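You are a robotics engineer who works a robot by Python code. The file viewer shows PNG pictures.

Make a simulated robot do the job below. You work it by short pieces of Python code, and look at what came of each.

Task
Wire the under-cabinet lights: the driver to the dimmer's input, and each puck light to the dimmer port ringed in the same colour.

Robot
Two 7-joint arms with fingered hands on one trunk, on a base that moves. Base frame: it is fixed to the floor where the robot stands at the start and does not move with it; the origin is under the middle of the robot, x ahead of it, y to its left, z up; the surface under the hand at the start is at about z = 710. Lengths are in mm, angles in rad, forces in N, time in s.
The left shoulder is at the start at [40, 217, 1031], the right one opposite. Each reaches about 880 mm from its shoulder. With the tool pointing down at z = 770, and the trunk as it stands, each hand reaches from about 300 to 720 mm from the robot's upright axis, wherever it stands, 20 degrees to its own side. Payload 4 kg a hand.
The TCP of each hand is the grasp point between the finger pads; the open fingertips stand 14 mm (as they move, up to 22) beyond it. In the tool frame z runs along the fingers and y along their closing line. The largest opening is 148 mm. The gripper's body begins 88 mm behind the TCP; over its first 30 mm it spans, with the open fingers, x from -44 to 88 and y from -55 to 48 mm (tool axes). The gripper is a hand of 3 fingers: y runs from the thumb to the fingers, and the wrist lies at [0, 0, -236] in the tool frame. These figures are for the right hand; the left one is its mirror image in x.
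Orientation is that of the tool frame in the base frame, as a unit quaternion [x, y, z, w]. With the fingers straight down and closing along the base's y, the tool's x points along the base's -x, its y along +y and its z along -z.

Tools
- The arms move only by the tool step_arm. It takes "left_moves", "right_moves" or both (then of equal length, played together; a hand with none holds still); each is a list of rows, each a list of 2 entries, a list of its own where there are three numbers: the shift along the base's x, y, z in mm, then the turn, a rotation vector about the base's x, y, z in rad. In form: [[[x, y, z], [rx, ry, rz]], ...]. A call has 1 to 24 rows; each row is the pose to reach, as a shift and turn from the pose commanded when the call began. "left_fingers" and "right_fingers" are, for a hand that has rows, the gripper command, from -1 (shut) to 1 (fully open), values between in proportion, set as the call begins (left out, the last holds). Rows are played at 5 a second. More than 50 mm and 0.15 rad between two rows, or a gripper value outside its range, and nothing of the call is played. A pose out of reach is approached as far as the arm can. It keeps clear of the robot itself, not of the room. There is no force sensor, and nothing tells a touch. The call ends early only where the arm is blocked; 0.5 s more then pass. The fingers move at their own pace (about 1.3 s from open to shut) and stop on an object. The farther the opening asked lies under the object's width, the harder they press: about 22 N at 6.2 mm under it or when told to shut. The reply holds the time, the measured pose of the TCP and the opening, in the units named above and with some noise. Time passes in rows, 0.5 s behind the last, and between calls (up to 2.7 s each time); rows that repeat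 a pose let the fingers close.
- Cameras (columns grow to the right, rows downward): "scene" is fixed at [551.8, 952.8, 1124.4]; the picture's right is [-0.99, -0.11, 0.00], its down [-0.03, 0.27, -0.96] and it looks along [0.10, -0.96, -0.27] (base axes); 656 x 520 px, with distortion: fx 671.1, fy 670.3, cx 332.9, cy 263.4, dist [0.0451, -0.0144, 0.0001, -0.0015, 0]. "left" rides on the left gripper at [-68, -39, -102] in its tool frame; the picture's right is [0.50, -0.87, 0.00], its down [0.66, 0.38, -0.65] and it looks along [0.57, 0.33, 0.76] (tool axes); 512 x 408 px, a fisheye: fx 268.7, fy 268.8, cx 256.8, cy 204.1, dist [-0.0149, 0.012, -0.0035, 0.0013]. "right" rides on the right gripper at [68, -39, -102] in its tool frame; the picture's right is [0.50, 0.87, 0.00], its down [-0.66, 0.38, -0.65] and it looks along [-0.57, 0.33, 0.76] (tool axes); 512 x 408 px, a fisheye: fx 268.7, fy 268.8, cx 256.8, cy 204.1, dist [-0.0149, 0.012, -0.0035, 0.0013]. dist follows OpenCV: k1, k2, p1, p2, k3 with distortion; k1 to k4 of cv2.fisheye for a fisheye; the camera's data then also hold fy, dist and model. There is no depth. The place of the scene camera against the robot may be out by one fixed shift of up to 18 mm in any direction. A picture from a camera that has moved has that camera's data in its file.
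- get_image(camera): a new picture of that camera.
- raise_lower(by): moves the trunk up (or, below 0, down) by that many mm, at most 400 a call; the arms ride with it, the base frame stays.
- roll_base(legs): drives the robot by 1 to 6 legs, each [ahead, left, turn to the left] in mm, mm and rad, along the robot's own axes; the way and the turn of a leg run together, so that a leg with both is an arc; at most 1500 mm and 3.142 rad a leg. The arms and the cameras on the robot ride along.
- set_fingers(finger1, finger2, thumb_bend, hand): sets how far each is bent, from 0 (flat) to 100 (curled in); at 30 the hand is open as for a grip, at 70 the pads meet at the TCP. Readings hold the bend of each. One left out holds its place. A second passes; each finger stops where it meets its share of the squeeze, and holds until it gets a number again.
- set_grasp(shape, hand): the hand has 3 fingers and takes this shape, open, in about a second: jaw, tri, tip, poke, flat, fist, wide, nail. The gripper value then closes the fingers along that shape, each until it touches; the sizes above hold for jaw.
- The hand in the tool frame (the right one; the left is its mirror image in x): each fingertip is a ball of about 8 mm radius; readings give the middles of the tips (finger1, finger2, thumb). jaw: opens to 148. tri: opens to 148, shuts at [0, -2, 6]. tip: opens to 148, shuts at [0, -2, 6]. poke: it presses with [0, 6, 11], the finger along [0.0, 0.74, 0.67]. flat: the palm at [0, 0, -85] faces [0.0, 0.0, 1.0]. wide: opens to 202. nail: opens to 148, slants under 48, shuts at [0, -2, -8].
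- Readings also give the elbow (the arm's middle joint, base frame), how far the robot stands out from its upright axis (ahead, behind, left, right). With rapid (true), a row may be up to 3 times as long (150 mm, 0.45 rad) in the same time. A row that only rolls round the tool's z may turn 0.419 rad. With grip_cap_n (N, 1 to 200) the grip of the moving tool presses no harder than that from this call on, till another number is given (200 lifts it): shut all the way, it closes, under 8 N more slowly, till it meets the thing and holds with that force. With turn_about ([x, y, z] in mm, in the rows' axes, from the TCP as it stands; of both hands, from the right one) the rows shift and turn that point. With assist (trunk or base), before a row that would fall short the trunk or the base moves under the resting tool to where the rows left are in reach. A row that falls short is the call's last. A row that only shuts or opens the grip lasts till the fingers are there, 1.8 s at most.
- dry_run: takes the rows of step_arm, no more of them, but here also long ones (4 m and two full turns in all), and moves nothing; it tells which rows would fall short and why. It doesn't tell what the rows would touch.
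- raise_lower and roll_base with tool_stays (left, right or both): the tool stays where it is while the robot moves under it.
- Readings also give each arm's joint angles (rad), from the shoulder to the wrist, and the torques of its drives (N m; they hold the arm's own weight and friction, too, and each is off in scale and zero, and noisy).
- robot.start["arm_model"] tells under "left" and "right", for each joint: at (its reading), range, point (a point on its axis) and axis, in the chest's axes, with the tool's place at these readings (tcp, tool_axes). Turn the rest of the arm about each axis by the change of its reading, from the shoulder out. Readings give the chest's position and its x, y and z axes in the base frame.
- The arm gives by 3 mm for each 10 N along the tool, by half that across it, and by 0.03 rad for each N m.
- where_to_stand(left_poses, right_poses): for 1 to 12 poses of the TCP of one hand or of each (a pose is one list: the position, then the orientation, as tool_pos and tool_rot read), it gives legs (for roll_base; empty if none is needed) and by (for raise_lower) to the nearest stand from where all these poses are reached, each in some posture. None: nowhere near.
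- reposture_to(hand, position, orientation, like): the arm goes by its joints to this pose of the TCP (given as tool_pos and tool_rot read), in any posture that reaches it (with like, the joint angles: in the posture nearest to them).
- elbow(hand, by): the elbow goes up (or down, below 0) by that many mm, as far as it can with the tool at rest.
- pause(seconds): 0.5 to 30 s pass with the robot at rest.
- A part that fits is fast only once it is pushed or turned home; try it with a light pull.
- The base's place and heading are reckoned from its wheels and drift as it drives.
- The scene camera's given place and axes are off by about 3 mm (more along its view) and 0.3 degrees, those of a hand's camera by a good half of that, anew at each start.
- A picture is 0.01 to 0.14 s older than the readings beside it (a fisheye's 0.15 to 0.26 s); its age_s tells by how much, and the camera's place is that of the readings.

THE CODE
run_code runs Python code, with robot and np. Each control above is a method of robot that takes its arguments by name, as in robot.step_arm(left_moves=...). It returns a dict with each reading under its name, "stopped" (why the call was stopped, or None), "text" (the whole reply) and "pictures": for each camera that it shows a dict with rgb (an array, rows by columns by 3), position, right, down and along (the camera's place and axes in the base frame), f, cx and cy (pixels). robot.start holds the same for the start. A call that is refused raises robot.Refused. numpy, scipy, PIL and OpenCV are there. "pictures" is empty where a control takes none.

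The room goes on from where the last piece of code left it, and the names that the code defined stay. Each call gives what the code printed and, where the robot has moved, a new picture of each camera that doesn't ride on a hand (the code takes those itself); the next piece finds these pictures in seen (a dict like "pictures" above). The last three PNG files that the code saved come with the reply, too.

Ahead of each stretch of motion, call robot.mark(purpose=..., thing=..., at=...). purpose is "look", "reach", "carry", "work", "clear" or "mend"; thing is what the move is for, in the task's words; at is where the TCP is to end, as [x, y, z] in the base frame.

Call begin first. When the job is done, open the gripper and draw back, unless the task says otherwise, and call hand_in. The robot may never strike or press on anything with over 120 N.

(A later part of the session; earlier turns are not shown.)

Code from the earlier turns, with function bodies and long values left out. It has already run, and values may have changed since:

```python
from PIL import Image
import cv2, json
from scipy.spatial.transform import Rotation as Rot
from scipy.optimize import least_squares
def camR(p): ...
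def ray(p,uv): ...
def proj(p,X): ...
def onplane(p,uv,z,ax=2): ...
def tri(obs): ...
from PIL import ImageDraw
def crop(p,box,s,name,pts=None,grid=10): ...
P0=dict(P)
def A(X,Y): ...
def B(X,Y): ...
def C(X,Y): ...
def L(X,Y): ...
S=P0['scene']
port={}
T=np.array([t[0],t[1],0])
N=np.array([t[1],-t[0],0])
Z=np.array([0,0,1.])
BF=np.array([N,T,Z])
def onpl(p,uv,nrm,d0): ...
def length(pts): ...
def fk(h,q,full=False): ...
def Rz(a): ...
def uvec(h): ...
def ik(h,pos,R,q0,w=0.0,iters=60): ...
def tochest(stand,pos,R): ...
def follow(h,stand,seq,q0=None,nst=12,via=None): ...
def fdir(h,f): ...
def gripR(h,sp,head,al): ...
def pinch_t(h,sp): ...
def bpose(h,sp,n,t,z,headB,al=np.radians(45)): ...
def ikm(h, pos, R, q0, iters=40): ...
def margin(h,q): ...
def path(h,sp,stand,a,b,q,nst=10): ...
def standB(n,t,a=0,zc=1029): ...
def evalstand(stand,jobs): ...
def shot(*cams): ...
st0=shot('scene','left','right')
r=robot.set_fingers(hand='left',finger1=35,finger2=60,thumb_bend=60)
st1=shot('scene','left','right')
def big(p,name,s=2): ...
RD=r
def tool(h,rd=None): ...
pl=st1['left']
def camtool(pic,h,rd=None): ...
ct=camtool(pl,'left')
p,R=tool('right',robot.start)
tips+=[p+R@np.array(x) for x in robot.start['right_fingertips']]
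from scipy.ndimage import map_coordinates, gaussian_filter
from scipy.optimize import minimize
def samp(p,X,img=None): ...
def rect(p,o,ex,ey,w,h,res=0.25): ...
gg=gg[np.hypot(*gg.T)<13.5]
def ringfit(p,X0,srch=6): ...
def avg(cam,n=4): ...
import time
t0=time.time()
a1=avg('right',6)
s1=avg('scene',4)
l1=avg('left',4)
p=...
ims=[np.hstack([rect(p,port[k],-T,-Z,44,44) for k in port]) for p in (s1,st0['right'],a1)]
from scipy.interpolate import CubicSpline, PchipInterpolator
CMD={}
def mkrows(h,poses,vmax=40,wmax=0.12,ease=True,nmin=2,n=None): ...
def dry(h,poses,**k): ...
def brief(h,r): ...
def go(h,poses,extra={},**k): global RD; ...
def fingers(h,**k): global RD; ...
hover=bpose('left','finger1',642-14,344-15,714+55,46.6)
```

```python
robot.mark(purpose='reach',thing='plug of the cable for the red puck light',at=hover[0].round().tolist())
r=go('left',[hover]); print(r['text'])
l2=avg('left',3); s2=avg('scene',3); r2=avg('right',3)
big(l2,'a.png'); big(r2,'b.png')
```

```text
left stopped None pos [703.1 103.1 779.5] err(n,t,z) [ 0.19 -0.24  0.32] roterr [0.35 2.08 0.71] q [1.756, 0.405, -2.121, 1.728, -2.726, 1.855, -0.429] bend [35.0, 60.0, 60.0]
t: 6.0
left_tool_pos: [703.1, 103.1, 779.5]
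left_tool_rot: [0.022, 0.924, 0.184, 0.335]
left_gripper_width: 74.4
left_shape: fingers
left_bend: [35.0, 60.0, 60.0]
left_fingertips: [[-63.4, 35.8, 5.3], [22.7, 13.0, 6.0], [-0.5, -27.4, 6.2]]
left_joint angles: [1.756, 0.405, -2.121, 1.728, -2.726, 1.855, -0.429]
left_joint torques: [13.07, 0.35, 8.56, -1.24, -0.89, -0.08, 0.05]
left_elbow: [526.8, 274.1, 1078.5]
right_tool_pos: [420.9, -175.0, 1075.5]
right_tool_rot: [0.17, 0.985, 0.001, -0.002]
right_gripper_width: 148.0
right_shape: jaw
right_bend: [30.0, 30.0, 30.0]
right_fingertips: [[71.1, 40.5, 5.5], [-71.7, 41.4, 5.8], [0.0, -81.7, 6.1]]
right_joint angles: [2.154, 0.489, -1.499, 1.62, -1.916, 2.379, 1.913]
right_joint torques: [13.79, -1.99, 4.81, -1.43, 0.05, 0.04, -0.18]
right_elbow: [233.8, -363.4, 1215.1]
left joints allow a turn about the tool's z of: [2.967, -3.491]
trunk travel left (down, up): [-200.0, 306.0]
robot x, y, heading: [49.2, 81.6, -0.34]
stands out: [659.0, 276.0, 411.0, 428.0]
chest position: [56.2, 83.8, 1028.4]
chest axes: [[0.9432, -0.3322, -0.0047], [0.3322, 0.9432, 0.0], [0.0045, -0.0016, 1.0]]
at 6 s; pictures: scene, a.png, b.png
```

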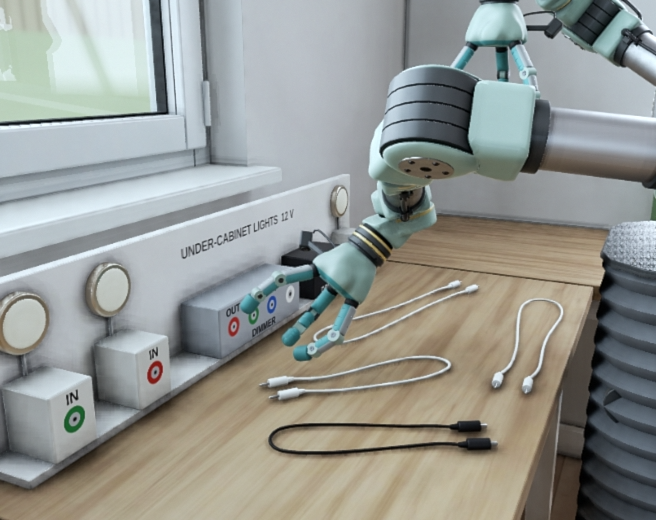

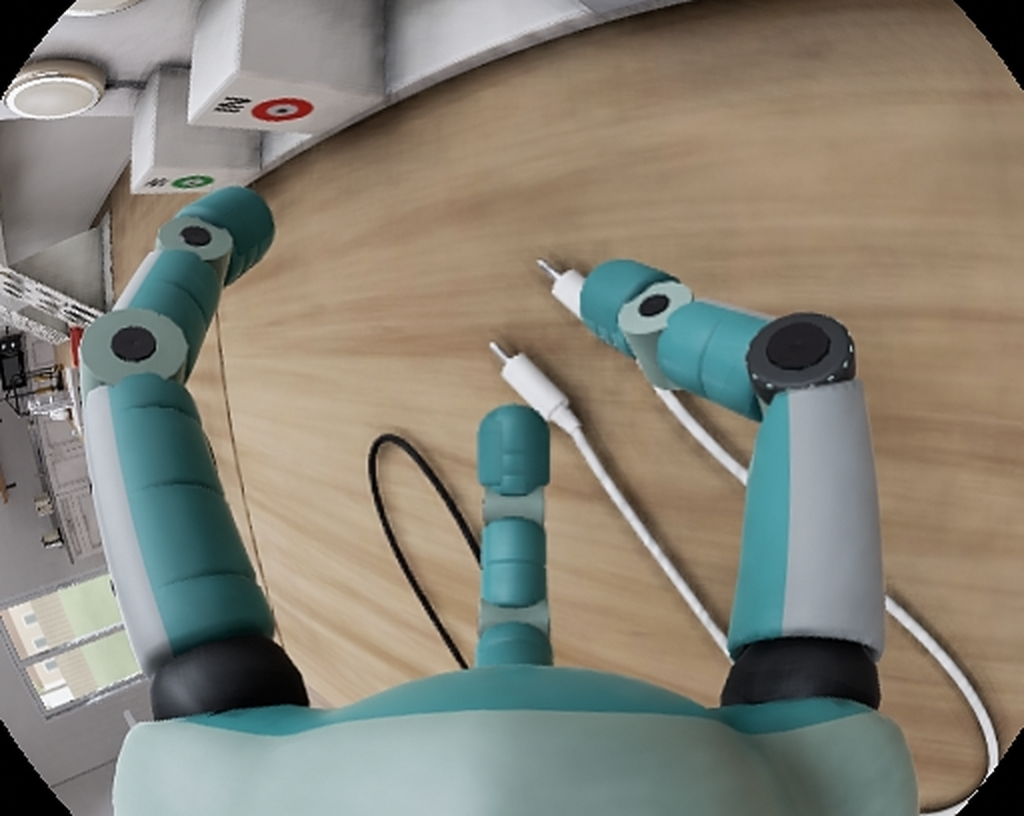

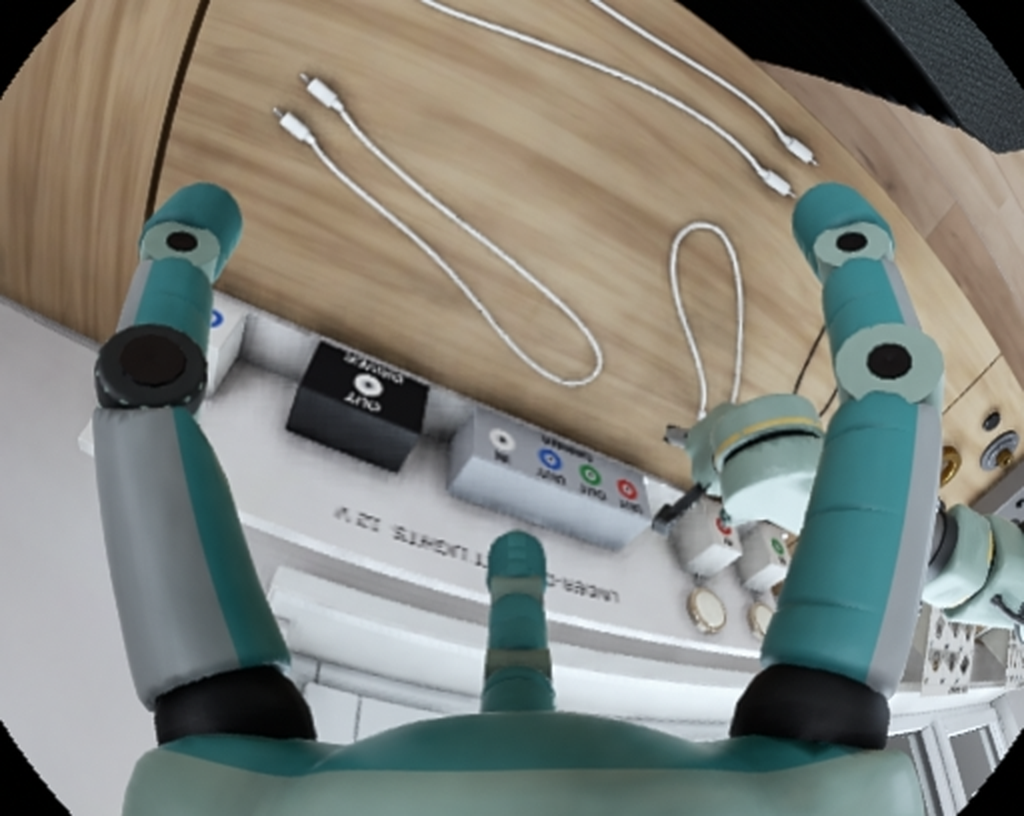

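```python
def tipsW(h,rd=None):
    rd=rd or RD; p,R=tool(h,rd); return np.array([p+R@np.array(x) for x in rd[h+'_fingertips']])
RD2=RD
crop(l2,(230,115,320,230),9,'a.png')
crop(s2,(230,280,360,410),8,'b.png',pts=proj(s2,tipsW('left')))
for k in('Pr','Pg'): print(k,ringfit(l2,port[k],9))
crop(l2,(0,0,200,110),6,'c.png',pts=proj(l2,[port['Pr'],port['Pg']]))
```

```text
Pr (array([140.65,  54.7 ]), array([3.19, 2.92]), np.float64(0.0850824068201027))
Pg (array([95.94, 90.57]), array([4.31, 3.36]), np.float64(0.23930484267451704))
at 6 s; pictures: a.png, b.png, c.png
```

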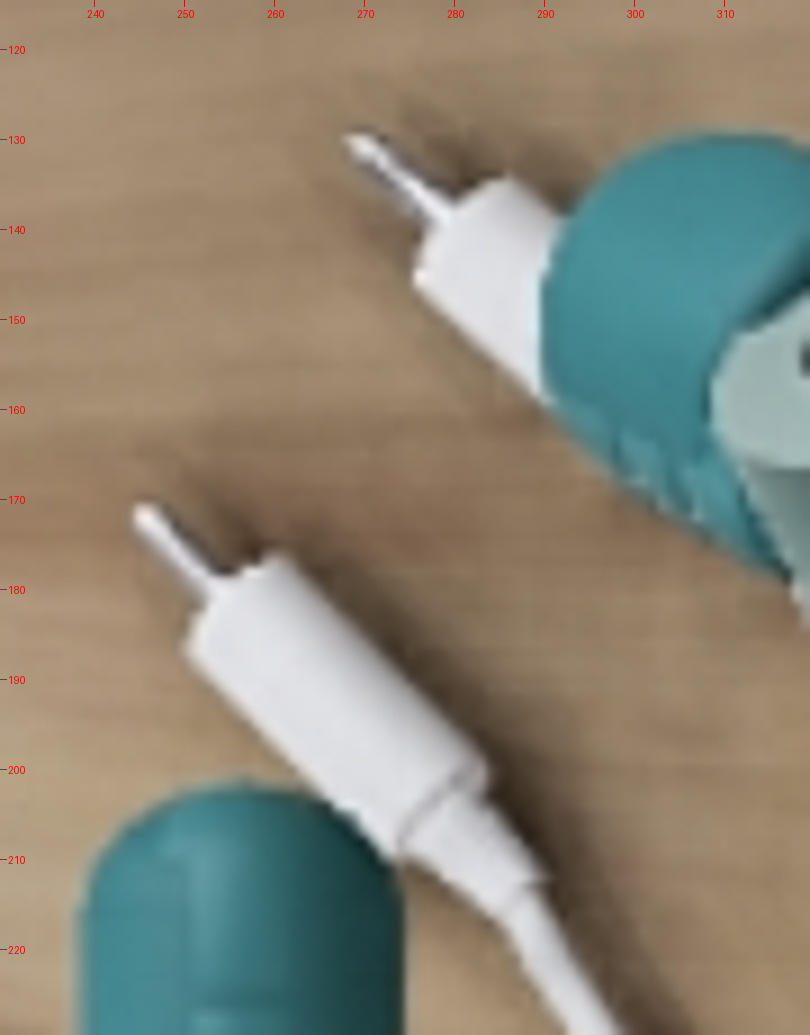

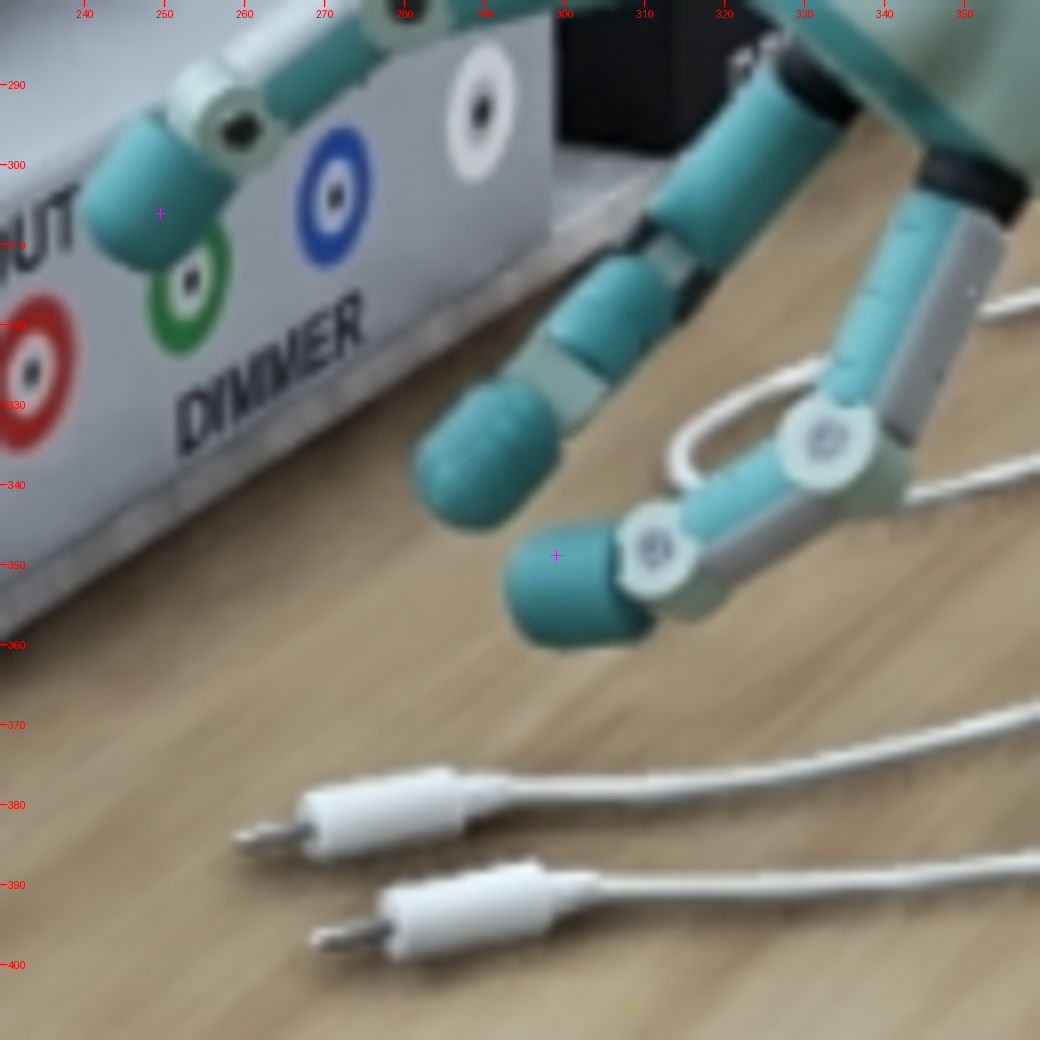

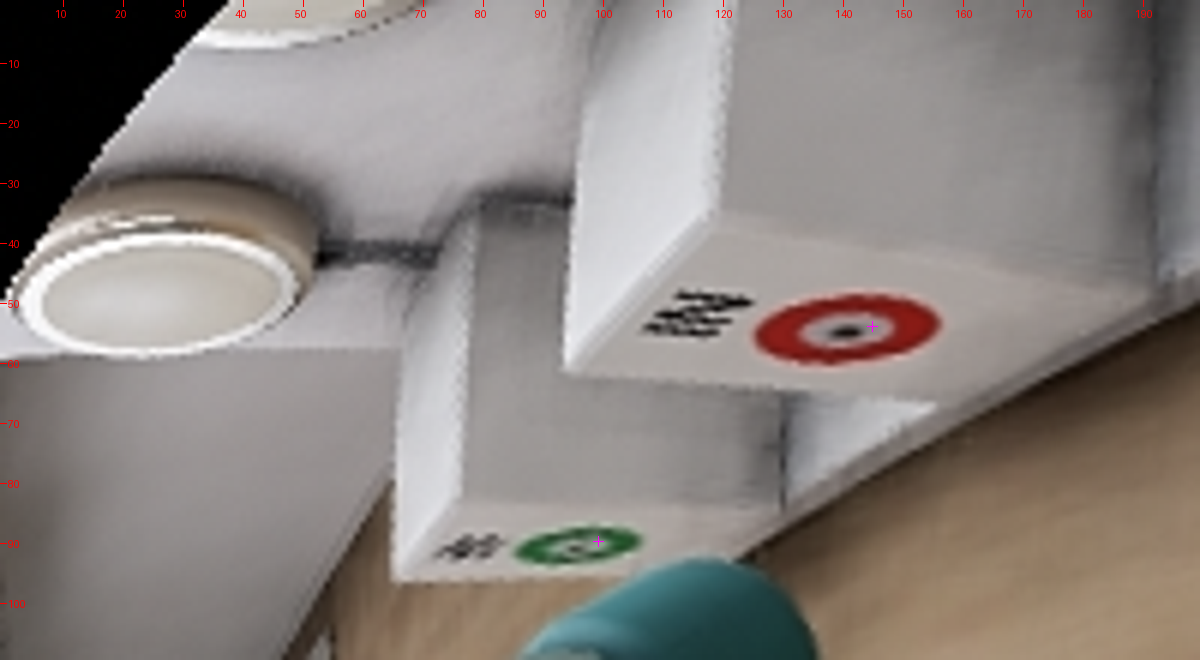

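```python
def U(box,s): return lambda X,Y:(box[0]+X/s-.5,box[1]+Y/s-.5)
a=U((230,115),9); b=U((230,280),8)
K={}
for nm,(x,y) in {'M2tip':((139,508),(312,940)),'M2f':((233,601),(393,925)),'M2r':((444.5,818.5),(546,894)),'M1tip':((349,138),(234,839)),'M1f':((464,227),(312,828))}.items():
    X,e=tri([(l2,a(*x)),(s2,b(*y))]); K[nm]=X; print(nm,BF@X,e)
print(np.linalg.norm(K['M2tip']-K['M2f']),np.linalg.norm(K['M2r']-K['M2f']),np.linalg.norm(K['M1tip']-K['M1f']))
d=np.linalg.norm(K['M2f']-l2['position']); print('dia',np.arccos(ray(l2,a(188,650))@ray(l2,a(278,552)))*d)
for k in('Pr','Pg'):
    X,e=tri([(l2,ringfit(l2,port[k],9)[0]),(s1,ringfit(s1,port[k])[0])]); print(k,BF@X,e)
def circ_outline(p,c,ax,r,n=40):
    e1=np.cross(ax,[0.1,0.2,1.]);e1/=np.linalg.norm(e1);e2=np.cross(ax,e1); t=np.linspace(0,2*np.pi,n)
    return proj(p,c+r*(np.cos(t)[:,None]*e1+np.sin(t)[:,None]*e2))
def sph_outline(p,c,r):
    ax=c-p['position'];ax=ax/np.linalg.norm(ax); return circ_outline(p,c,ax,r)
def overlay(p,box,s,curves,name=None,grid=10):
    im=crop(p,box,s,None,grid=grid); d=ImageDraw.Draw(im)
    for c in curves:
        d.line([((u-box[0]+.5)*s,(v-box[1]+.5)*s) for u,v in c],fill=(255,0,255))
    if name: im.save(name)
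    return im
overlay(s2,(230,280,360,410),8,[sph_outline(s2,x,8) for x in tipsW('left')],'a.png')
overlay(l2,(60,70,400,270),4,[sph_outline(l2,x,8) for x in tipsW('left')],'b.png')
```

```text
M2tip [628.68 394.1  714.78] [array([0.7, 1.1]), array([-0.8, -0.2])]
M2f [619.98 383.74 714.65] [array([1.1, 1.8]), array([-1.2, -0.3])]
M2r [602.31 362.81 714.34] [array([0.8, 1.5]), array([-1. , -0.1])]
M1tip [659.75 368.23 715.2 ] [array([1. , 1.4]), array([-0.9, -0.3])]
M1f [651.23 357.67 714.44] [array([1.3, 2.1]), array([-1.2, -0.4])]
13.529935208910064 27.39267981616649 13.589090567004671
dia 11.858921439185206
Pr [745.9  473.09 761.53] [array([0.9, 0.7]), array([-0.6, -0.8])]
Pg [745.88 604.31 761.66] [array([0.6, 0.5]), array([-0.6, -0.9])]
at 6 s; pictures: a.png, b.png
```

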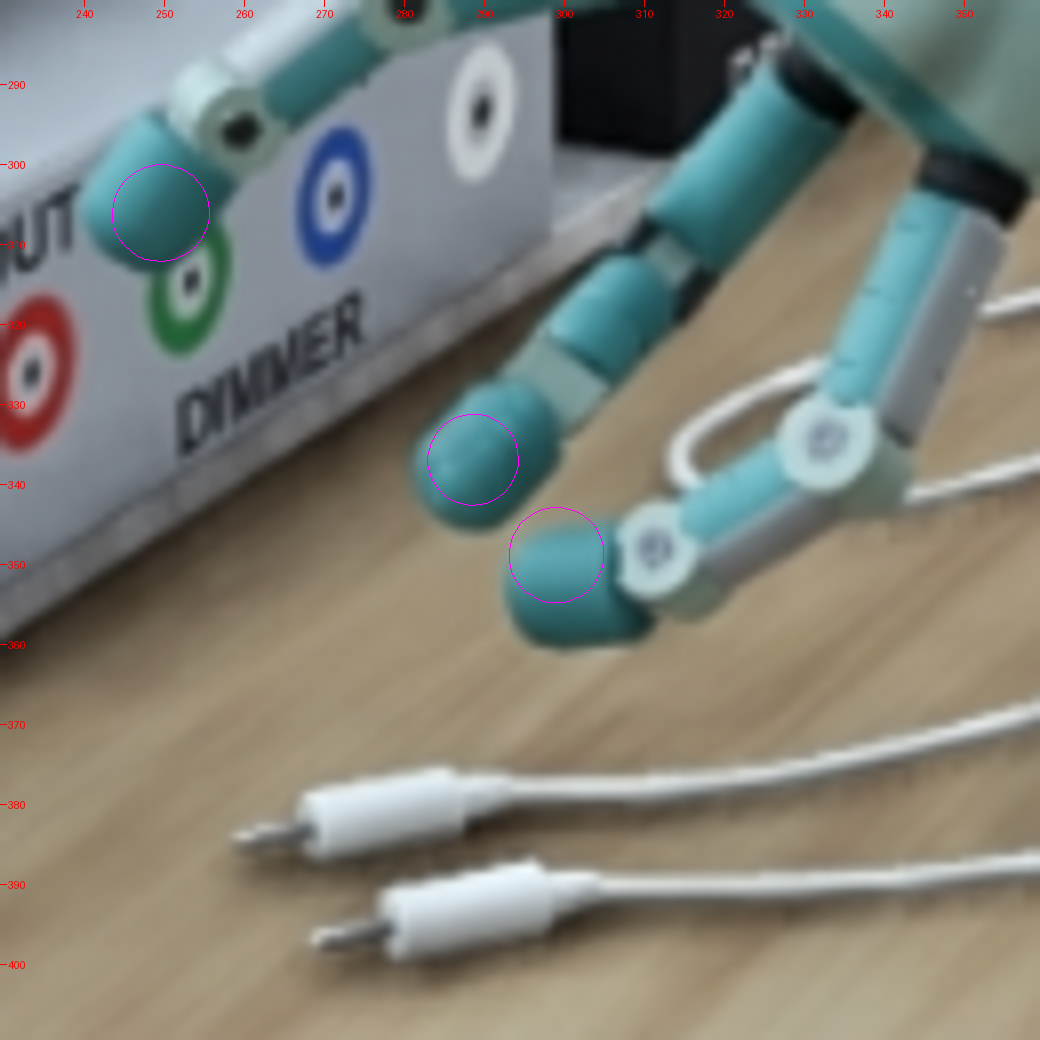

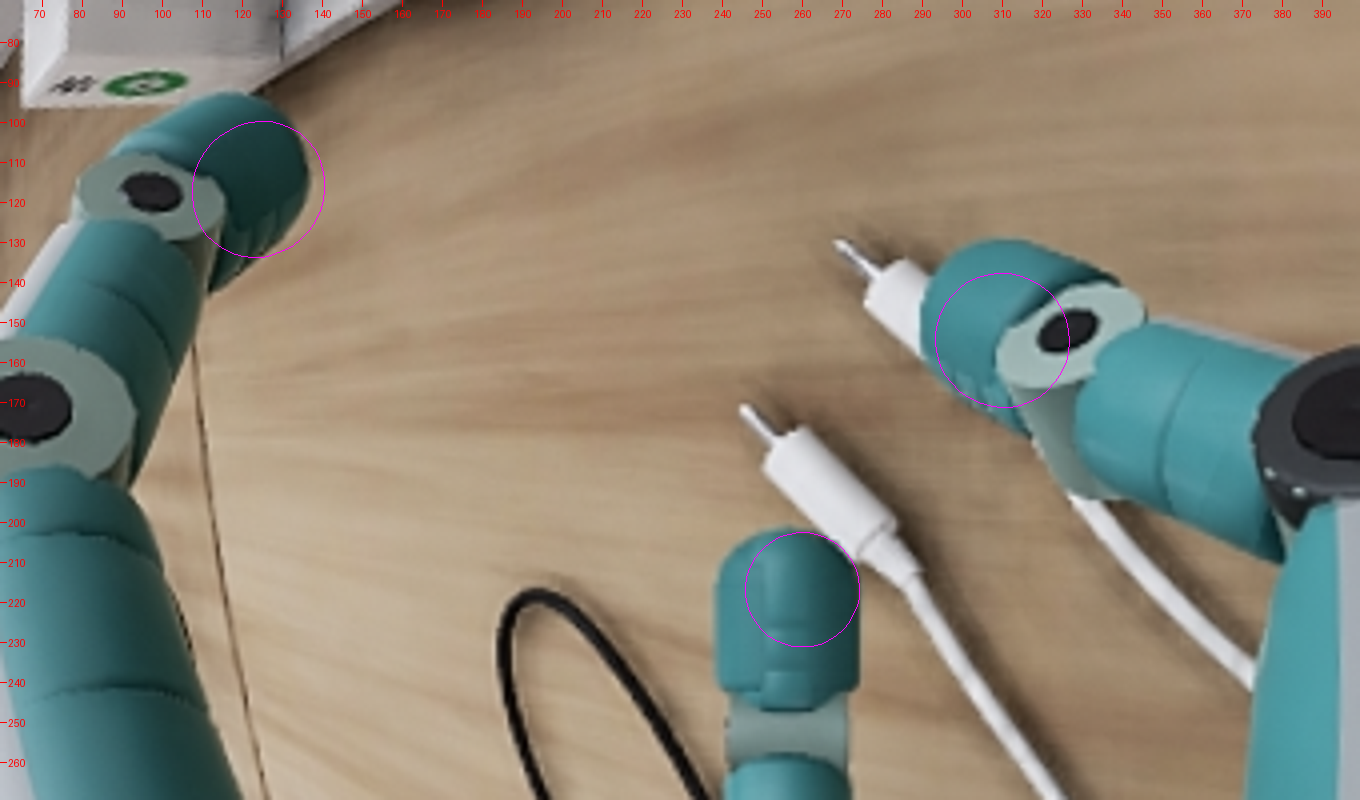

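```python
def camnom(h):
    s=1 if h=='right' else -1
    al=np.array([-s*68,39,0.]); al/=np.linalg.norm(al)
    return np.array([s*68,-39,-102.])
# nominal mount = mean of the given ones
def mount_given(pic,h,rd):
    c=camtool(pic,h,rd); return c['position'],camR(c)
mg={'left':[mount_given(P0['left'],'left',robot.start),mount_given(l1,'left',r) if False else mount_given(l2,'left',RD2)],'right':[mount_given(P0['right'],'right',robot.start),mount_given(r2,'right',RD2)]}
for h in mg:
    for a_,b_ in mg[h]: print(h,a_,b_.round(4).tolist())
def dot(p,uv,rad=4,it=4):
    g=p['rgb'].astype(float).mean(2); u,v=uv
    for _ in range(it):
        x0,y0=int(round(u)),int(round(v)); R_=int(rad+2)
        yy,xx=np.mgrid[y0-R_:y0+R_+1,x0-R_:x0+R_+1]; m=np.hypot(xx-u,yy-v)<=rad
        w=g[yy,xx]; lo=np.percentile(w[m],10); hi=np.percentile(w[m],85)
        w=np.clip((hi*.75+lo*.25-w)/(hi-lo)/.5,0,1)*m
        u,v=(w*xx).sum()/w.sum(),(w*yy).sum()/w.sum()
    return np.array([u,v])
dl0=[dot(st0['left'],L(*q),rd_) for q,rd_ in [((151,343),16),((185,231),10),((875,343),20),((844,230),10)]]
dl2=[dot(l2,L(*q),rd_) for q,rd_ in [((132,344),16),((195,236),10),((797,348),18),((654,305),10)]]
dr0=[dot(st0['right'],L(*q),rd_) for q,rd_ in [((152,359),20),((181,241),10),((888,359),16),((851,241),10)]]
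print(dl0,dl2,dr0)
ims=[crop(st0['left'],(40,90,480,210),3,None,pts=dl0,grid=0),crop(l2,(40,90,480,210),3,None,pts=dl2,grid=0),crop(st0['right'],(40,90,480,210),3,None,pts=dr0,grid=0)]
Image.fromarray(np.vstack([np.array(i) for i in ims])).save('a.png')
```

```text
left [ -66.17  -38.37 -101.93] [[0.4969, -0.8677, -0.0001], [0.6578, 0.3767, -0.6523], [0.566, 0.3241, 0.758]]
left [ -67.94  -37.32 -102.74] [[0.5007, -0.8656, 0.0004], [0.6545, 0.3783, -0.6546], [0.5665, 0.3281, 0.7559]]
right [  69.03  -39.13 -102.14] [[0.4987, 0.8668, 0.0005], [-0.6558, 0.3777, -0.6536], [-0.5667, 0.3257, 0.7568]]
right [  66.51  -39.09 -101.77] [[0.501, 0.8653, 0.0016], [-0.6541, 0.38, -0.654], [-0.5667, 0.3267, 0.7564]]
[array([ 75.29, 171.28]), array([ 93.01, 114.27]), array([436.59, 169.64]), array([421.68, 113.68])] [array([ 66.41, 171.78]), array([ 98.44, 116.74]), array([398.63, 172.76]), array([325.48, 150.94])] [array([ 75.76, 180.13]), array([ 90.87, 119.25]), array([444.21, 180.29]), array([425.04, 119.67])]
at 6 s; pictures: a.png
```

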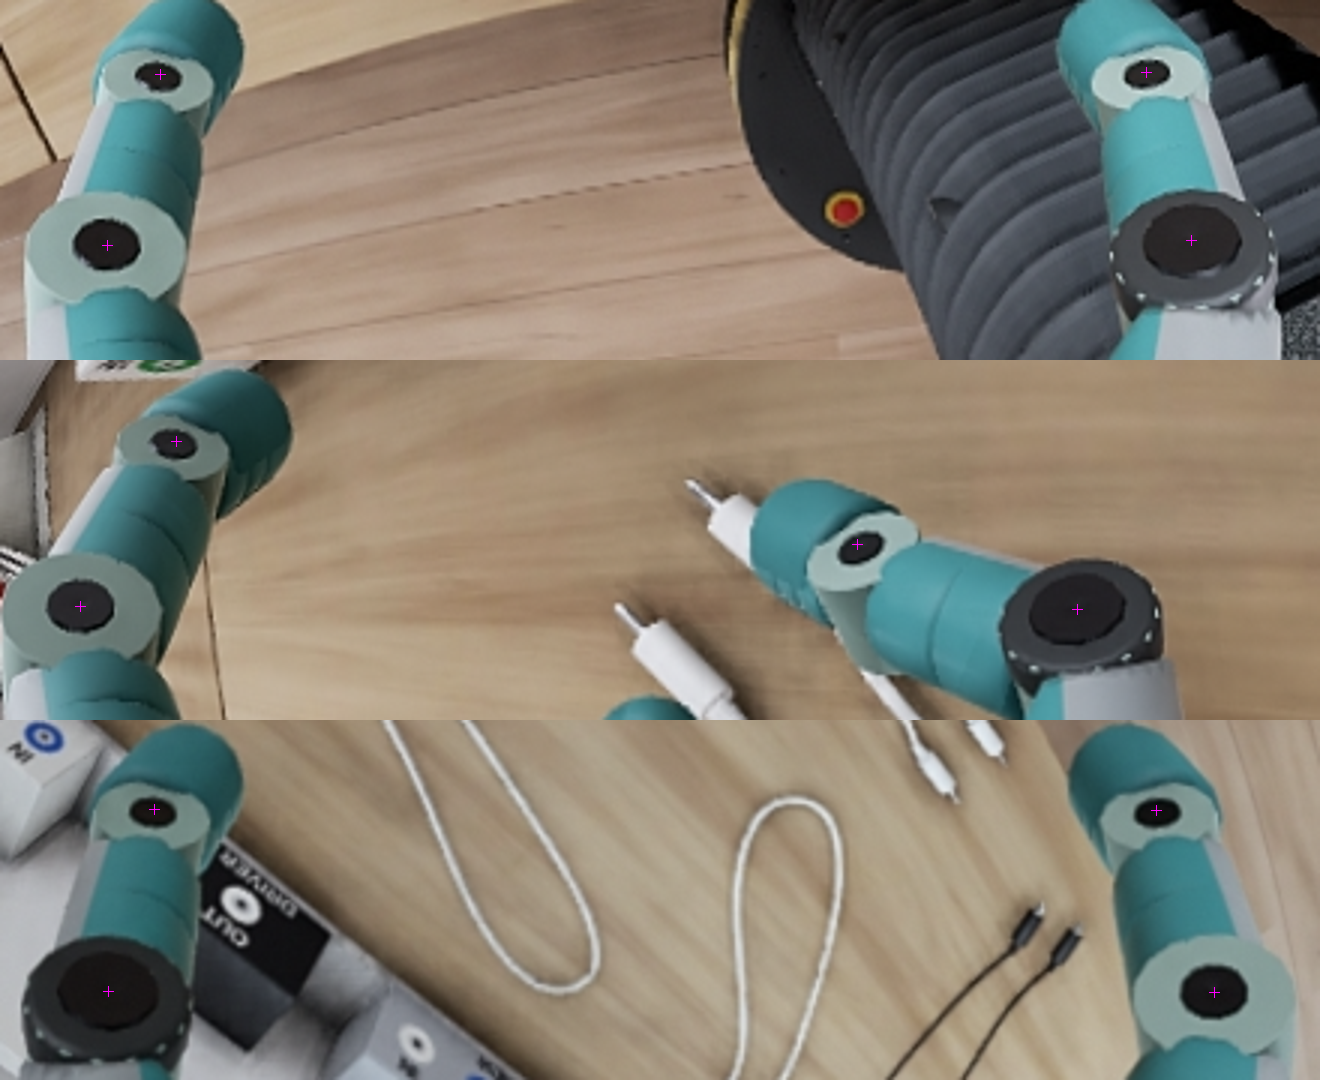

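```python
def nomR(h):
    s=1 if h=='right' else -1
    al=np.array([-s*0.5666,0.3262,0.7566]); al/=np.linalg.norm(al)
    ri=np.array([0.499,s*0.8666,0]); ri-=al*(al@ri); ri/=np.linalg.norm(ri)
    return np.array([ri,np.cross(al,ri),al])
def poseest(h,rd,pic,cmd=None):
    p,R=tool(h,rd); Rc=camR(pic).T@nomR(h); pc=np.array(pic['position'])-Rc@camnom(h)
    Rs=[R,Rc]; ps=[p,pc]
    return np.mean(ps,0),Rot.from_matrix(np.array(Rs)).mean().as_matrix()
def rv(v):
    th=np.linalg.norm(v)
    if th<1e-12: return np.eye(3)
    a=v/th; Kx=np.array([[0,-a[2],a[1]],[a[2],0,-a[0]],[-a[1],a[0],0]]); return np.eye(3)+np.sin(th)*Kx+(1-np.cos(th))*Kx@Kx
class BA:
    def __init__(s): s.x={};s.m={};s.sg={};s.poses={};s.obs=[];s.extra=[]
    def par(s,n,v,sg):
        if n not in s.x: s.x[n]=np.array(v,float); s.m[n]=np.array(v,float); s.sg[n]=np.ones(len(v))*sg
    def pose(s,n,h,pR,stand=1):
        s.poses[n]=(h,pR,stand); s.par('P'+n,np.zeros(6),np.array([.5,.5,.5,.0015,.0015,.0015]))
    def getpose(s,n):
        h,(p,R),st=s.poses[n]; d=s.x['P'+n]; p=p+d[:3]; R=rv(d[3:])@R
        if st!=1:
            b=s.x['S%d'%st]; Rb=Rz(b[2]); p=Rb@p+np.array([b[0],b[1],0]); R=Rb@R
        return p,R
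    def handcam(s,h,p,R,pic=None):
        d=s.x['C'+h]; q=dict(pic or P0[h]); q['position']=p+R@(camnom(h)+d[:3]); M=nomR(h)@rv(d[3:]).T@R.T
        q['right'],q['down'],q['along']=M; return q
    def cam(s,c,pic=None):
        if c=='scene':
            d=s.x['Cs']; q=dict(pic or S); q['position']=np.array(S['position'])+d[:3]; u_,_,v_=np.linalg.svd(camR(S)); M=u_@v_@rv(d[3:]).T
            q['right'],q['down'],q['along']=M; return q
        return s.handcam(s.poses[c][0],*s.getpose(c),pic)
    def point(s,pt):
        if isinstance(pt,str):
            if pt in port:
                b=s.x['board']; return Rz(b[2])@(N*b[0]+T*s.x['t'+pt][0])+Z*b[1]
            return s.x['W'+pt]
        pn,f,bend,j,side=pt; h=s.poses[pn][0]; p,R=s.getpose(pn); e=fdir(h,f); g=s.x['J%d_%d'%(bend,j)]
        w=s.x['w'][j if not(f=='thumb' and j==0) else 2]
        return p+R@(e*g[0]+Z*g[1]+side*w*np.cross(Z,e))
    def add(s,c,pt,uv,sg=0.4):
        if isinstance(pt,str):
            pass
        else:
            pn,f,bend,j=pt[:4]; s.par('J%d_%d'%(bend,j),[60,-42] if j==0 else [82-1.5*(bend-30),-13],20)
            h=s.poses[pn][0]; p,R=s.getpose(pn); cp=R.T@(s.cam(c)['position']-p); side=np.sign(cp@np.cross(Z,fdir(h,f))); pt=(pn,f,bend,j,side)
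        s.obs.append((c,pt,np.array(uv,float),sg))
    def res(s):
        cams={c:s.cam(c) for c in {o[0] for o in s.obs}}
        out=[(proj(cams[c],s.point(pt))-uv)/sg for c,pt,uv,sg in s.obs]
        return np.concatenate(out+[np.atleast_1d(f(s)) for f in s.extra]+[(s.x[n]-s.m[n])/s.sg[n] for n in s.x])
    def solve(s,verbose=True):
        names=list(s.x); sc=np.concatenate([np.minimum(s.sg[n],2) for n in names])
        def setx(v):
            i=0
            for n in names: k=len(s.x[n]); s.x[n]=v[i:i+k]*sc[i:i+k]; i+=k
        def f(v): setx(v); return s.res()
        o=least_squares(f,np.concatenate([s.x[n] for n in names])/sc,loss='soft_l1',f_scale=2,max_nfev=15); setx(o.x)
        cov=np.linalg.inv(o.jac.T@o.jac); sd=np.sqrt(np.diag(cov))*sc; i=0; s.sd={}
        for n in names: k=len(s.x[n]); s.sd[n]=sd[i:i+k]; i+=k
        r=s.res()
        if verbose:
            for i,ob in enumerate(s.obs):
                if np.abs(r[2*i:2*i+2]).max()>2.5: print('big',ob[0],ob[1],r[2*i:2*i+2]*ob[3])
            print('cost',o.cost,len(s.obs))
ba=BA()
ba.par('Cs',np.zeros(6),np.array([9,9,9,.005,.005,.005]))
for h in('left','right'): ba.par('C'+h,np.zeros(6),np.array([1.7,1.7,1.7,.003,.003,.003]))
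ba.par('S0',np.zeros(3),np.array([5,5,.008])); ba.par('w',[9,8,10],2); ba.par('board',[747,759,0],np.array([30,30,.05]))
for k in port: ba.par('t'+k,[port[k]@T],30)
ba.pose('l0','left',poseest('left',robot.start,P0['left']),0); ba.pose('r0','right',poseest('right',robot.start,P0['right']),0)
rd1=dict(RD2); rd1.update(left_tool_pos=[501.9,128.5,985.1],left_tool_rot=[0.169,0.986,0.0,0.001],right_tool_pos=[421.3,-175.6,1074.3],right_tool_rot=[0.17,0.985,0.001,-0.001])
ba.pose('l1','left',poseest('left',rd1,l1)); ba.pose('r1','right',poseest('right',rd1,a1))
pe=poseest('left',RD2,l2); ba.pose('l2','left',pe)
for k in port:
    ba.add('scene',k,ringfit(s1,port[k])[0],.2); ba.add('r0',k,ringfit(st0['right'],port[k])[0],.25)
    if k!='Pb': ba.add('r1',k,ringfit(a1,port[k])[0],.25)
for k in('Pr','Pg'): ba.add('l2',k,ringfit(l2,port[k],9)[0],.25)
for nm,(x,y) in {'M2tip':((139,508),(312,940)),'M2f':((233,601),(393,925)),'M2r':((444.5,818.5),(546,894)),'M1tip':((349,138),(234,839)),'M1f':((464,227),(312,828))}.items():
    ba.par('W'+nm,K[nm],30); ba.add('l2',nm,a(*x),.5); ba.add('scene',nm,b(*y),.5)
# plug body centres from afar
for nm,o in {'K1':[('scene',B(917,663)),('r0',C(1088,477)),('l0',L(446,73)),('l1',U((60,70),4)(716,201))],'K2':[('scene',B(954,735)),('r0',C(1127,497)),('l0',L(404,114)),('l1',U((60,70),4)(668,283))],
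 'N1':[('scene',B(1031,477)),('r0',C(996,321)),('l0',L(664,48)),('l1',U((60,70),4)(1070,32)),('r1',L(777,183))],'N2':[('scene',B(1151,496)),('r0',C(1045,285)),('l0',L(673,102)),('l1',U((60,70),4)(1120,119)),('r1',L(799,151))]}.items():
    ba.par('W'+nm,[440,150,712],300)
    for c,uv in o: ba.add(c,nm,uv,.6)
for pn,lst in {'l0':[('finger1',30,0,(151,343)),('finger1',30,1,(185,231)),('thumb',30,0,(875,341)),('thumb',30,1,(844,229))],
  'l2':[('finger1',35,0,(132,344)),('finger1',35,1,(196,236)),('thumb',60,0,(798,346)),('thumb',60,1,(654,305))],
  'r0':[('thumb',30,0,(152,360)),('thumb',30,1,(181,241)),('finger1',30,0,(888,360)),('finger1',30,1,(851,241))]}.items():
    for f,bd,j,q in lst: ba.add(pn,(pn,f,bd,j),L(*q),.8)
c_=U((420,80),6); b_=U((360,90),8)
for pt,uv in [(('l0','finger1',30,0),c_(452,516)),(('l0','finger1',30,1),c_(381,704)),(('l0','finger2',30,0),c_(1101,523)),(('l0','finger2',30,1),c_(1153,717)),(('r0','finger2',30,1),c_(161,100)),
  (('l1','finger1',35,0),b_(277,501)),(('l1','finger1',35,1),b_(223,729)),(('l1','finger2',60,0),b_(951,587)),(('l1','finger2',60,1),b_(882,805)),
  (('l2','finger1',35,1),b(239,131)),(('l2','finger2',60,0),b(825,439)),(('l2','finger2',60,1),b(654,548))]:
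    ba.add('scene',pt,uv,.35)
def flat(s): return np.array([(s.x['W'+k][2]-s.x['WM2f'][2]-(1 if k[0]=='K' else 0))/.4 for k in('M2tip','M2r','M1tip','M1f','K1','K2','N1','N2')])
ba.extra.append(flat)
t0=time.time(); ba.solve(); print(time.time()-t0)
def show(ba,pre=None):
    for n in ba.x:
        if pre and not n.startswith(pre): continue
        v=ba.x[n].copy(); sd=ba.sd[n].copy()
        if n[0]=='W': v=BF@v
        if len(v)==6: v[3:]*=1000; sd[3:]*=1000
        if n in('S0','board'): v[2]*=1000; sd[2]*=1000
        print(n,v,sd)
show(ba)
```

```text
big l2 Pr [-1.73  4.41]
big l2 Pg [-0.65  3.72]
big scene K1 [ 14.11 -14.  ]
big r0 K1 [ -6.28 -14.72]
big l0 K1 [32.77  0.62]
big l1 K1 [25.87 -7.39]
big scene K2 [  7.98 -31.09]
big r0 K2 [-17.55 -22.14]
big l0 K2 [ 53.78 -16.95]
big l1 K2 [ 38.79 -25.47]
big scene N1 [-5.72 15.69]
big r0 N1 [12.82 18.65]
big l0 N1 [-36.78   6.67]
big l1 N1 [-31.12  17.95]
big r1 N1 [15.98 12.71]
big scene N2 [-26.57  13.42]
big r0 N2 [ 1.97 28.12]
big l0 N2 [-41.4 -11.5]
big l1 N2 [-41.04   3.78]
big r1 N2 [ 9.28 24.75]
big l2 ('l2', 'finger1', 35, 0, np.float64(1.0)) [11.29 -0.08]
big l2 ('l2', 'thumb', 60, 0, np.float64(-1.0)) [-2.16 -0.15]
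big l2 ('l2', 'thumb', 60, 1, np.float64(-1.0)) [ 4.36 -7.58]
big scene ('l1', 'finger1', 35, 0, np.float64(-1.0)) [2.34 0.98]
big scene ('l1', 'finger2', 60, 0, np.float64(1.0)) [1.12 0.12]
big scene ('l1', 'finger2', 60, 1, np.float64(1.0)) [-1.36 -0.12]
big scene ('l2', 'finger2', 60, 0, np.float64(1.0)) [ 1.35 -0.24]
big scene ('l2', 'finger2', 60, 1, np.float64(1.0)) [-0.93 -1.73]
cost 2414.2449644266494 77
4.117191314697266
Cs [ 0.16 -3.33 -4.44 -2.8   0.99  2.5 ] [2.15 2.84 1.34 0.93 1.7  2.39]
Cleft [ 1.09  0.63 -1.75  3.37 -2.1   0.85] [0.7  0.5  1.02 2.87 2.79 2.38]
Cright [-0.59 -0.74  1.62 -4.91 -2.86 -2.24] [0.69 0.43 1.04 1.7  1.95 1.78]
S0 [-0.7  -2.1   6.23] [0.87 1.95 2.41]
w [8.69 7.66 8.69] [0.67 0.6  0.66]
board [746.36 760.82   6.62] [1.23 1.51 2.37]
tPg [601.2] [2.12]
tPr [470.89] [1.93]
tDr [294.23] [1.74]
tDg [238.82] [1.7]
tDb [183.42] [1.67]
tDin [122.07] [1.65]
tDrv [-32.81] [1.73]
tPb [-213.41] [2.07]
Pl0 [-0.04 -0.18  0.38 -0.2  -0.89  0.17] [0.46 0.51 0.44 1.5  1.46 1.5 ]
Pr0 [ 0.02  0.09  0.15 -0.35 -0.72  0.25] [0.46 0.5  0.44 1.32 1.34 1.37]
Pl1 [ 0.15 -0.02  0.15  0.02 -0.06 -0.16] [0.46 0.5  0.4  1.49 1.47 1.5 ]
Pr1 [ 0.08  0.26  0.34  1.33 -0.24  0.38] [0.48 0.51 0.51 1.49 1.32 1.37]
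Pl2 [ 0.14  0.17 -1.22 -0.51  0.37 -0.4 ] [0.47 0.5  0.83 1.5  1.46 1.51]
WM2tip [629.02 393.3  713.78] [0.96 0.98 1.64]
WM2f [620.59 383.03 713.71] [0.95 0.96 1.63]
WM2r [602.91 361.94 713.71] [0.87 0.91 1.65]
WM1tip [660.06 367.75 713.92] [1.   0.88 1.65]
WM1f [651.82 357.09 713.7 ] [0.99 0.86 1.66]
WK1 [366.96 310.77 714.59] [13.   22.36  1.68]
WK2 [362.89 311.5  714.64] [14.71 58.15  1.68]
WN1 [368.06 258.09 713.61] [ 8.97 25.64  1.68]
WN2 [355.69 260.03 713.68] [29.64 27.36  1.68]
J30_0 [ 67.02 -46.56] [0.42 1.08]
J30_1 [ 79.18 -14.25] [0.43 1.11]
J35_0 [ 66.98 -46.65] [1.46 1.33]
J35_1 [ 76.6  -13.62] [0.59 1.16]
J60_0 [ 55.5  -39.73] [0.61 1.16]
J60_1 [39.85 -6.87] [1.04 1.25]
at 6 s; pictures: none, as the robot has not moved
```

```python
def solve(s,verbose=True,loss='linear'):
    names=list(s.x); sc=np.concatenate([np.minimum(s.sg[n],2) for n in names])
    def setx(v):
        i=0
        for n in names: k=len(s.x[n]); s.x[n]=v[i:i+k]*sc[i:i+k]; i+=k
    def f(v): setx(v); return s.res()
    v=np.concatenate([s.x[n] for n in names])/sc
    for it in range(7):
        r=f(v); J=np.array([(f(v+np.eye(len(v))[i]*1e-3)-r)/1e-3 for i in range(len(v))]).T
        w=np.ones(len(r)) if it<2 else 1/np.sqrt(np.maximum(1,np.abs(r)/2))
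        J=J*w[:,None]; H=J.T@J; dv=-np.linalg.solve(H,J.T@(r*w)); v=v+dv
        if it>=2 and np.abs(dv).max()<0.02: break
    r=f(v); sd=np.sqrt(np.diag(np.linalg.inv(H)))*sc; i=0; s.sd={}
    for n in names: k=len(s.x[n]); s.sd[n]=sd[i:i+k]; i+=k
    if verbose:
        for i,ob in enumerate(s.obs):
            if np.abs(r[2*i:2*i+2]).max()>2.5: print('big',ob[0],ob[1],r[2*i:2*i+2]*ob[3])
        print('cost',(r**2).sum(),len(s.obs))
BA.solve=solve
ba.solve(); show(ba)
```

```text
big l2 ('l2', 'thumb', 60, 1, np.float64(-1.0)) [ 5.31 -8.05]
big scene ('l1', 'finger2', 60, 1, np.float64(1.0)) [-1.4  -0.18]
big scene ('l2', 'finger2', 60, 0, np.float64(1.0)) [1.06 0.11]
big scene ('l2', 'finger2', 60, 1, np.float64(1.0)) [-0.93 -1.16]
cost 241.65590955191348 77
Cs [ 0.13 -9.32 -3.03 -2.15  0.82  1.57] [1.53 1.8  1.04 0.69 1.15 1.71]
Cleft [ 1.9   0.74 -2.03  0.75  1.19  1.14] [0.53 0.37 0.79 1.78 1.88 1.7 ]
Cright [-1.17 -0.57  0.85 -3.05 -2.9  -0.34] [0.52 0.32 0.82 1.34 1.52 1.37]
S0 [-0.92 -2.08  4.  ] [0.68 1.3  1.92]
w [8.74 7.56 8.8 ] [0.51 0.46 0.51]
board [745.54 762.48   3.11] [0.91 0.95 1.55]
tPg [598.1] [1.37]
tPr [468.06] [1.23]
tDr [292.72] [1.17]
tDg [237.6] [1.15]
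tDb [182.49] [1.14]
tDin [121.45] [1.14]
tDrv [-32.68] [1.23]
tPb [-212.51] [1.52]
Pl0 [-0.09 -0.43  0.61 -0.6  -0.14  0.07] [0.44 0.47 0.37 1.4  1.24 1.45]
Pr0 [ 0.08  0.41 -0.23  0.11 -0.14 -0.17] [0.44 0.47 0.4  1.21 1.23 1.31]
Pl1 [ 0.1   0.22 -0.06  0.64  0.16 -0.24] [0.42 0.46 0.35 1.41 1.25 1.46]
Pr1 [-0.17 -0.13  0.16 -0.03 -0.32  0.53] [0.46 0.46 0.46 1.25 1.24 1.27]
Pl2 [ 0.08 -0.04 -0.49 -0.01  0.03 -0.19] [0.45 0.46 0.45 1.42 1.35 1.4 ]
WM2tip [627.8  391.23 716.81] [0.71 0.82 1.05]
WM2f [619.45 381.04 716.78] [0.7  0.8  1.02]
WM2r [601.98 360.16 716.77] [0.67 0.77 1.05]
WM1tip [658.52 365.94 716.95] [0.74 0.74 1.05]
WM1f [650.33 355.39 716.77] [0.72 0.73 1.06]
WK1 [374.37 350.96 717.67] [0.7  0.88 1.08]
WK2 [354.25 385.63 717.62] [0.72 0.92 1.08]
WN1 [371.53 207.02 716.81] [0.69 0.82 1.07]
WN2 [332.28 204.23 716.83] [0.72 0.84 1.07]
J30_0 [ 66.47 -47.91] [0.3  0.83]
J30_1 [ 78.56 -15.67] [0.3  0.85]
J35_0 [ 68.93 -49.73] [0.39 0.86]
J35_1 [ 75.91 -15.79] [0.4  0.87]
J60_0 [ 54.98 -41.62] [0.38 0.87]
J60_1 [39.88 -8.98] [0.5  0.92]
at 6 s; pictures: none, as the robot has not moved
```

```python
ba.obs=[o for o in ba.obs if not(o[0]=='l2' and not isinstance(o[1],str) and o[1][1]=='thumb' and o[1][3]==1)]
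ba.extra.append(lambda s:(s.x['WM2f'][2]-716)/2)
ba.solve(); show(ba,('C','W','board','J','t'))
def tipT(h,f,bend): return fdir(h,f)*(82-1.85*(bend-30))+Z*6
p,R=ba.getpose('l2'); tw=[p+R@tipT('left',f,bd) for f,bd in [('finger1',35),('finger2',60),('thumb',60)]]
sc=ba.cam('scene',s2); lc=ba.cam('l2',l2)
overlay(sc,(230,280,360,410),8,[sph_outline(sc,x,8) for x in tw],'a.png')
overlay(lc,(60,70,400,270),4,[sph_outline(lc,x,8) for x in tw],'b.png')
p,R=ba.getpose('l1'); tw=[p+R@tipT('left',f,bd) for f,bd in [('finger1',35),('finger2',60),('thumb',60)]]
sc=ba.cam('scene',s1); overlay(sc,(360,140,520,220),8,[sph_outline(sc,x,8) for x in tw],'c.png')
```

```text
cost 50.39233966791359 76
Cs [-0.24 -8.49 -3.14 -1.94  0.97  1.49] [1.53 1.72 1.01 0.69 1.15 1.71]
Cleft [ 2.08  0.9  -1.62  0.53  2.36  1.08] [0.52 0.36 0.75 1.78 1.88 1.71]
Cright [-1.34 -0.53  1.08 -3.18 -2.14 -0.29] [0.51 0.31 0.78 1.34 1.52 1.36]
board [745.03 761.93   2.81] [0.89 0.86 1.55]
tPg [598.64] [1.34]
tPr [468.54] [1.21]
tDr [293.13] [1.16]
tDg [238.] [1.15]
tDb [182.88] [1.14]
tDin [121.83] [1.14]
tDrv [-32.3] [1.22]
tPb [-212.14] [1.51]
WM2tip [627.47 391.57 716.33] [0.69 0.81 0.95]
WM2f [619.12 381.38 716.3 ] [0.68 0.78 0.91]
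WM2r [601.64 360.5  716.27] [0.65 0.76 0.95]
WM1tip [658.25 366.26 716.47] [0.72 0.74 0.95]
WM1f [650.06 355.71 716.28] [0.7  0.72 0.95]
WK1 [373.6  351.29 717.19] [0.71 0.88 0.98]
WK2 [353.48 385.98 717.16] [0.73 0.92 0.98]
WN1 [370.81 207.28 716.34] [0.69 0.82 0.97]
WN2 [331.55 204.5  716.36] [0.72 0.84 0.97]
J30_0 [ 66.4  -47.53] [0.3  0.78]
J30_1 [ 78.43 -15.56] [0.3  0.79]
J35_0 [ 68.69 -49.32] [0.38 0.8 ]
J35_1 [ 75.46 -15.61] [0.39 0.81]
J60_0 [ 55.04 -41.15] [0.38 0.81]
J60_1 [43.06 -8.64] [0.55 0.86]
at 6 s; pictures: a.png, b.png, c.png
```

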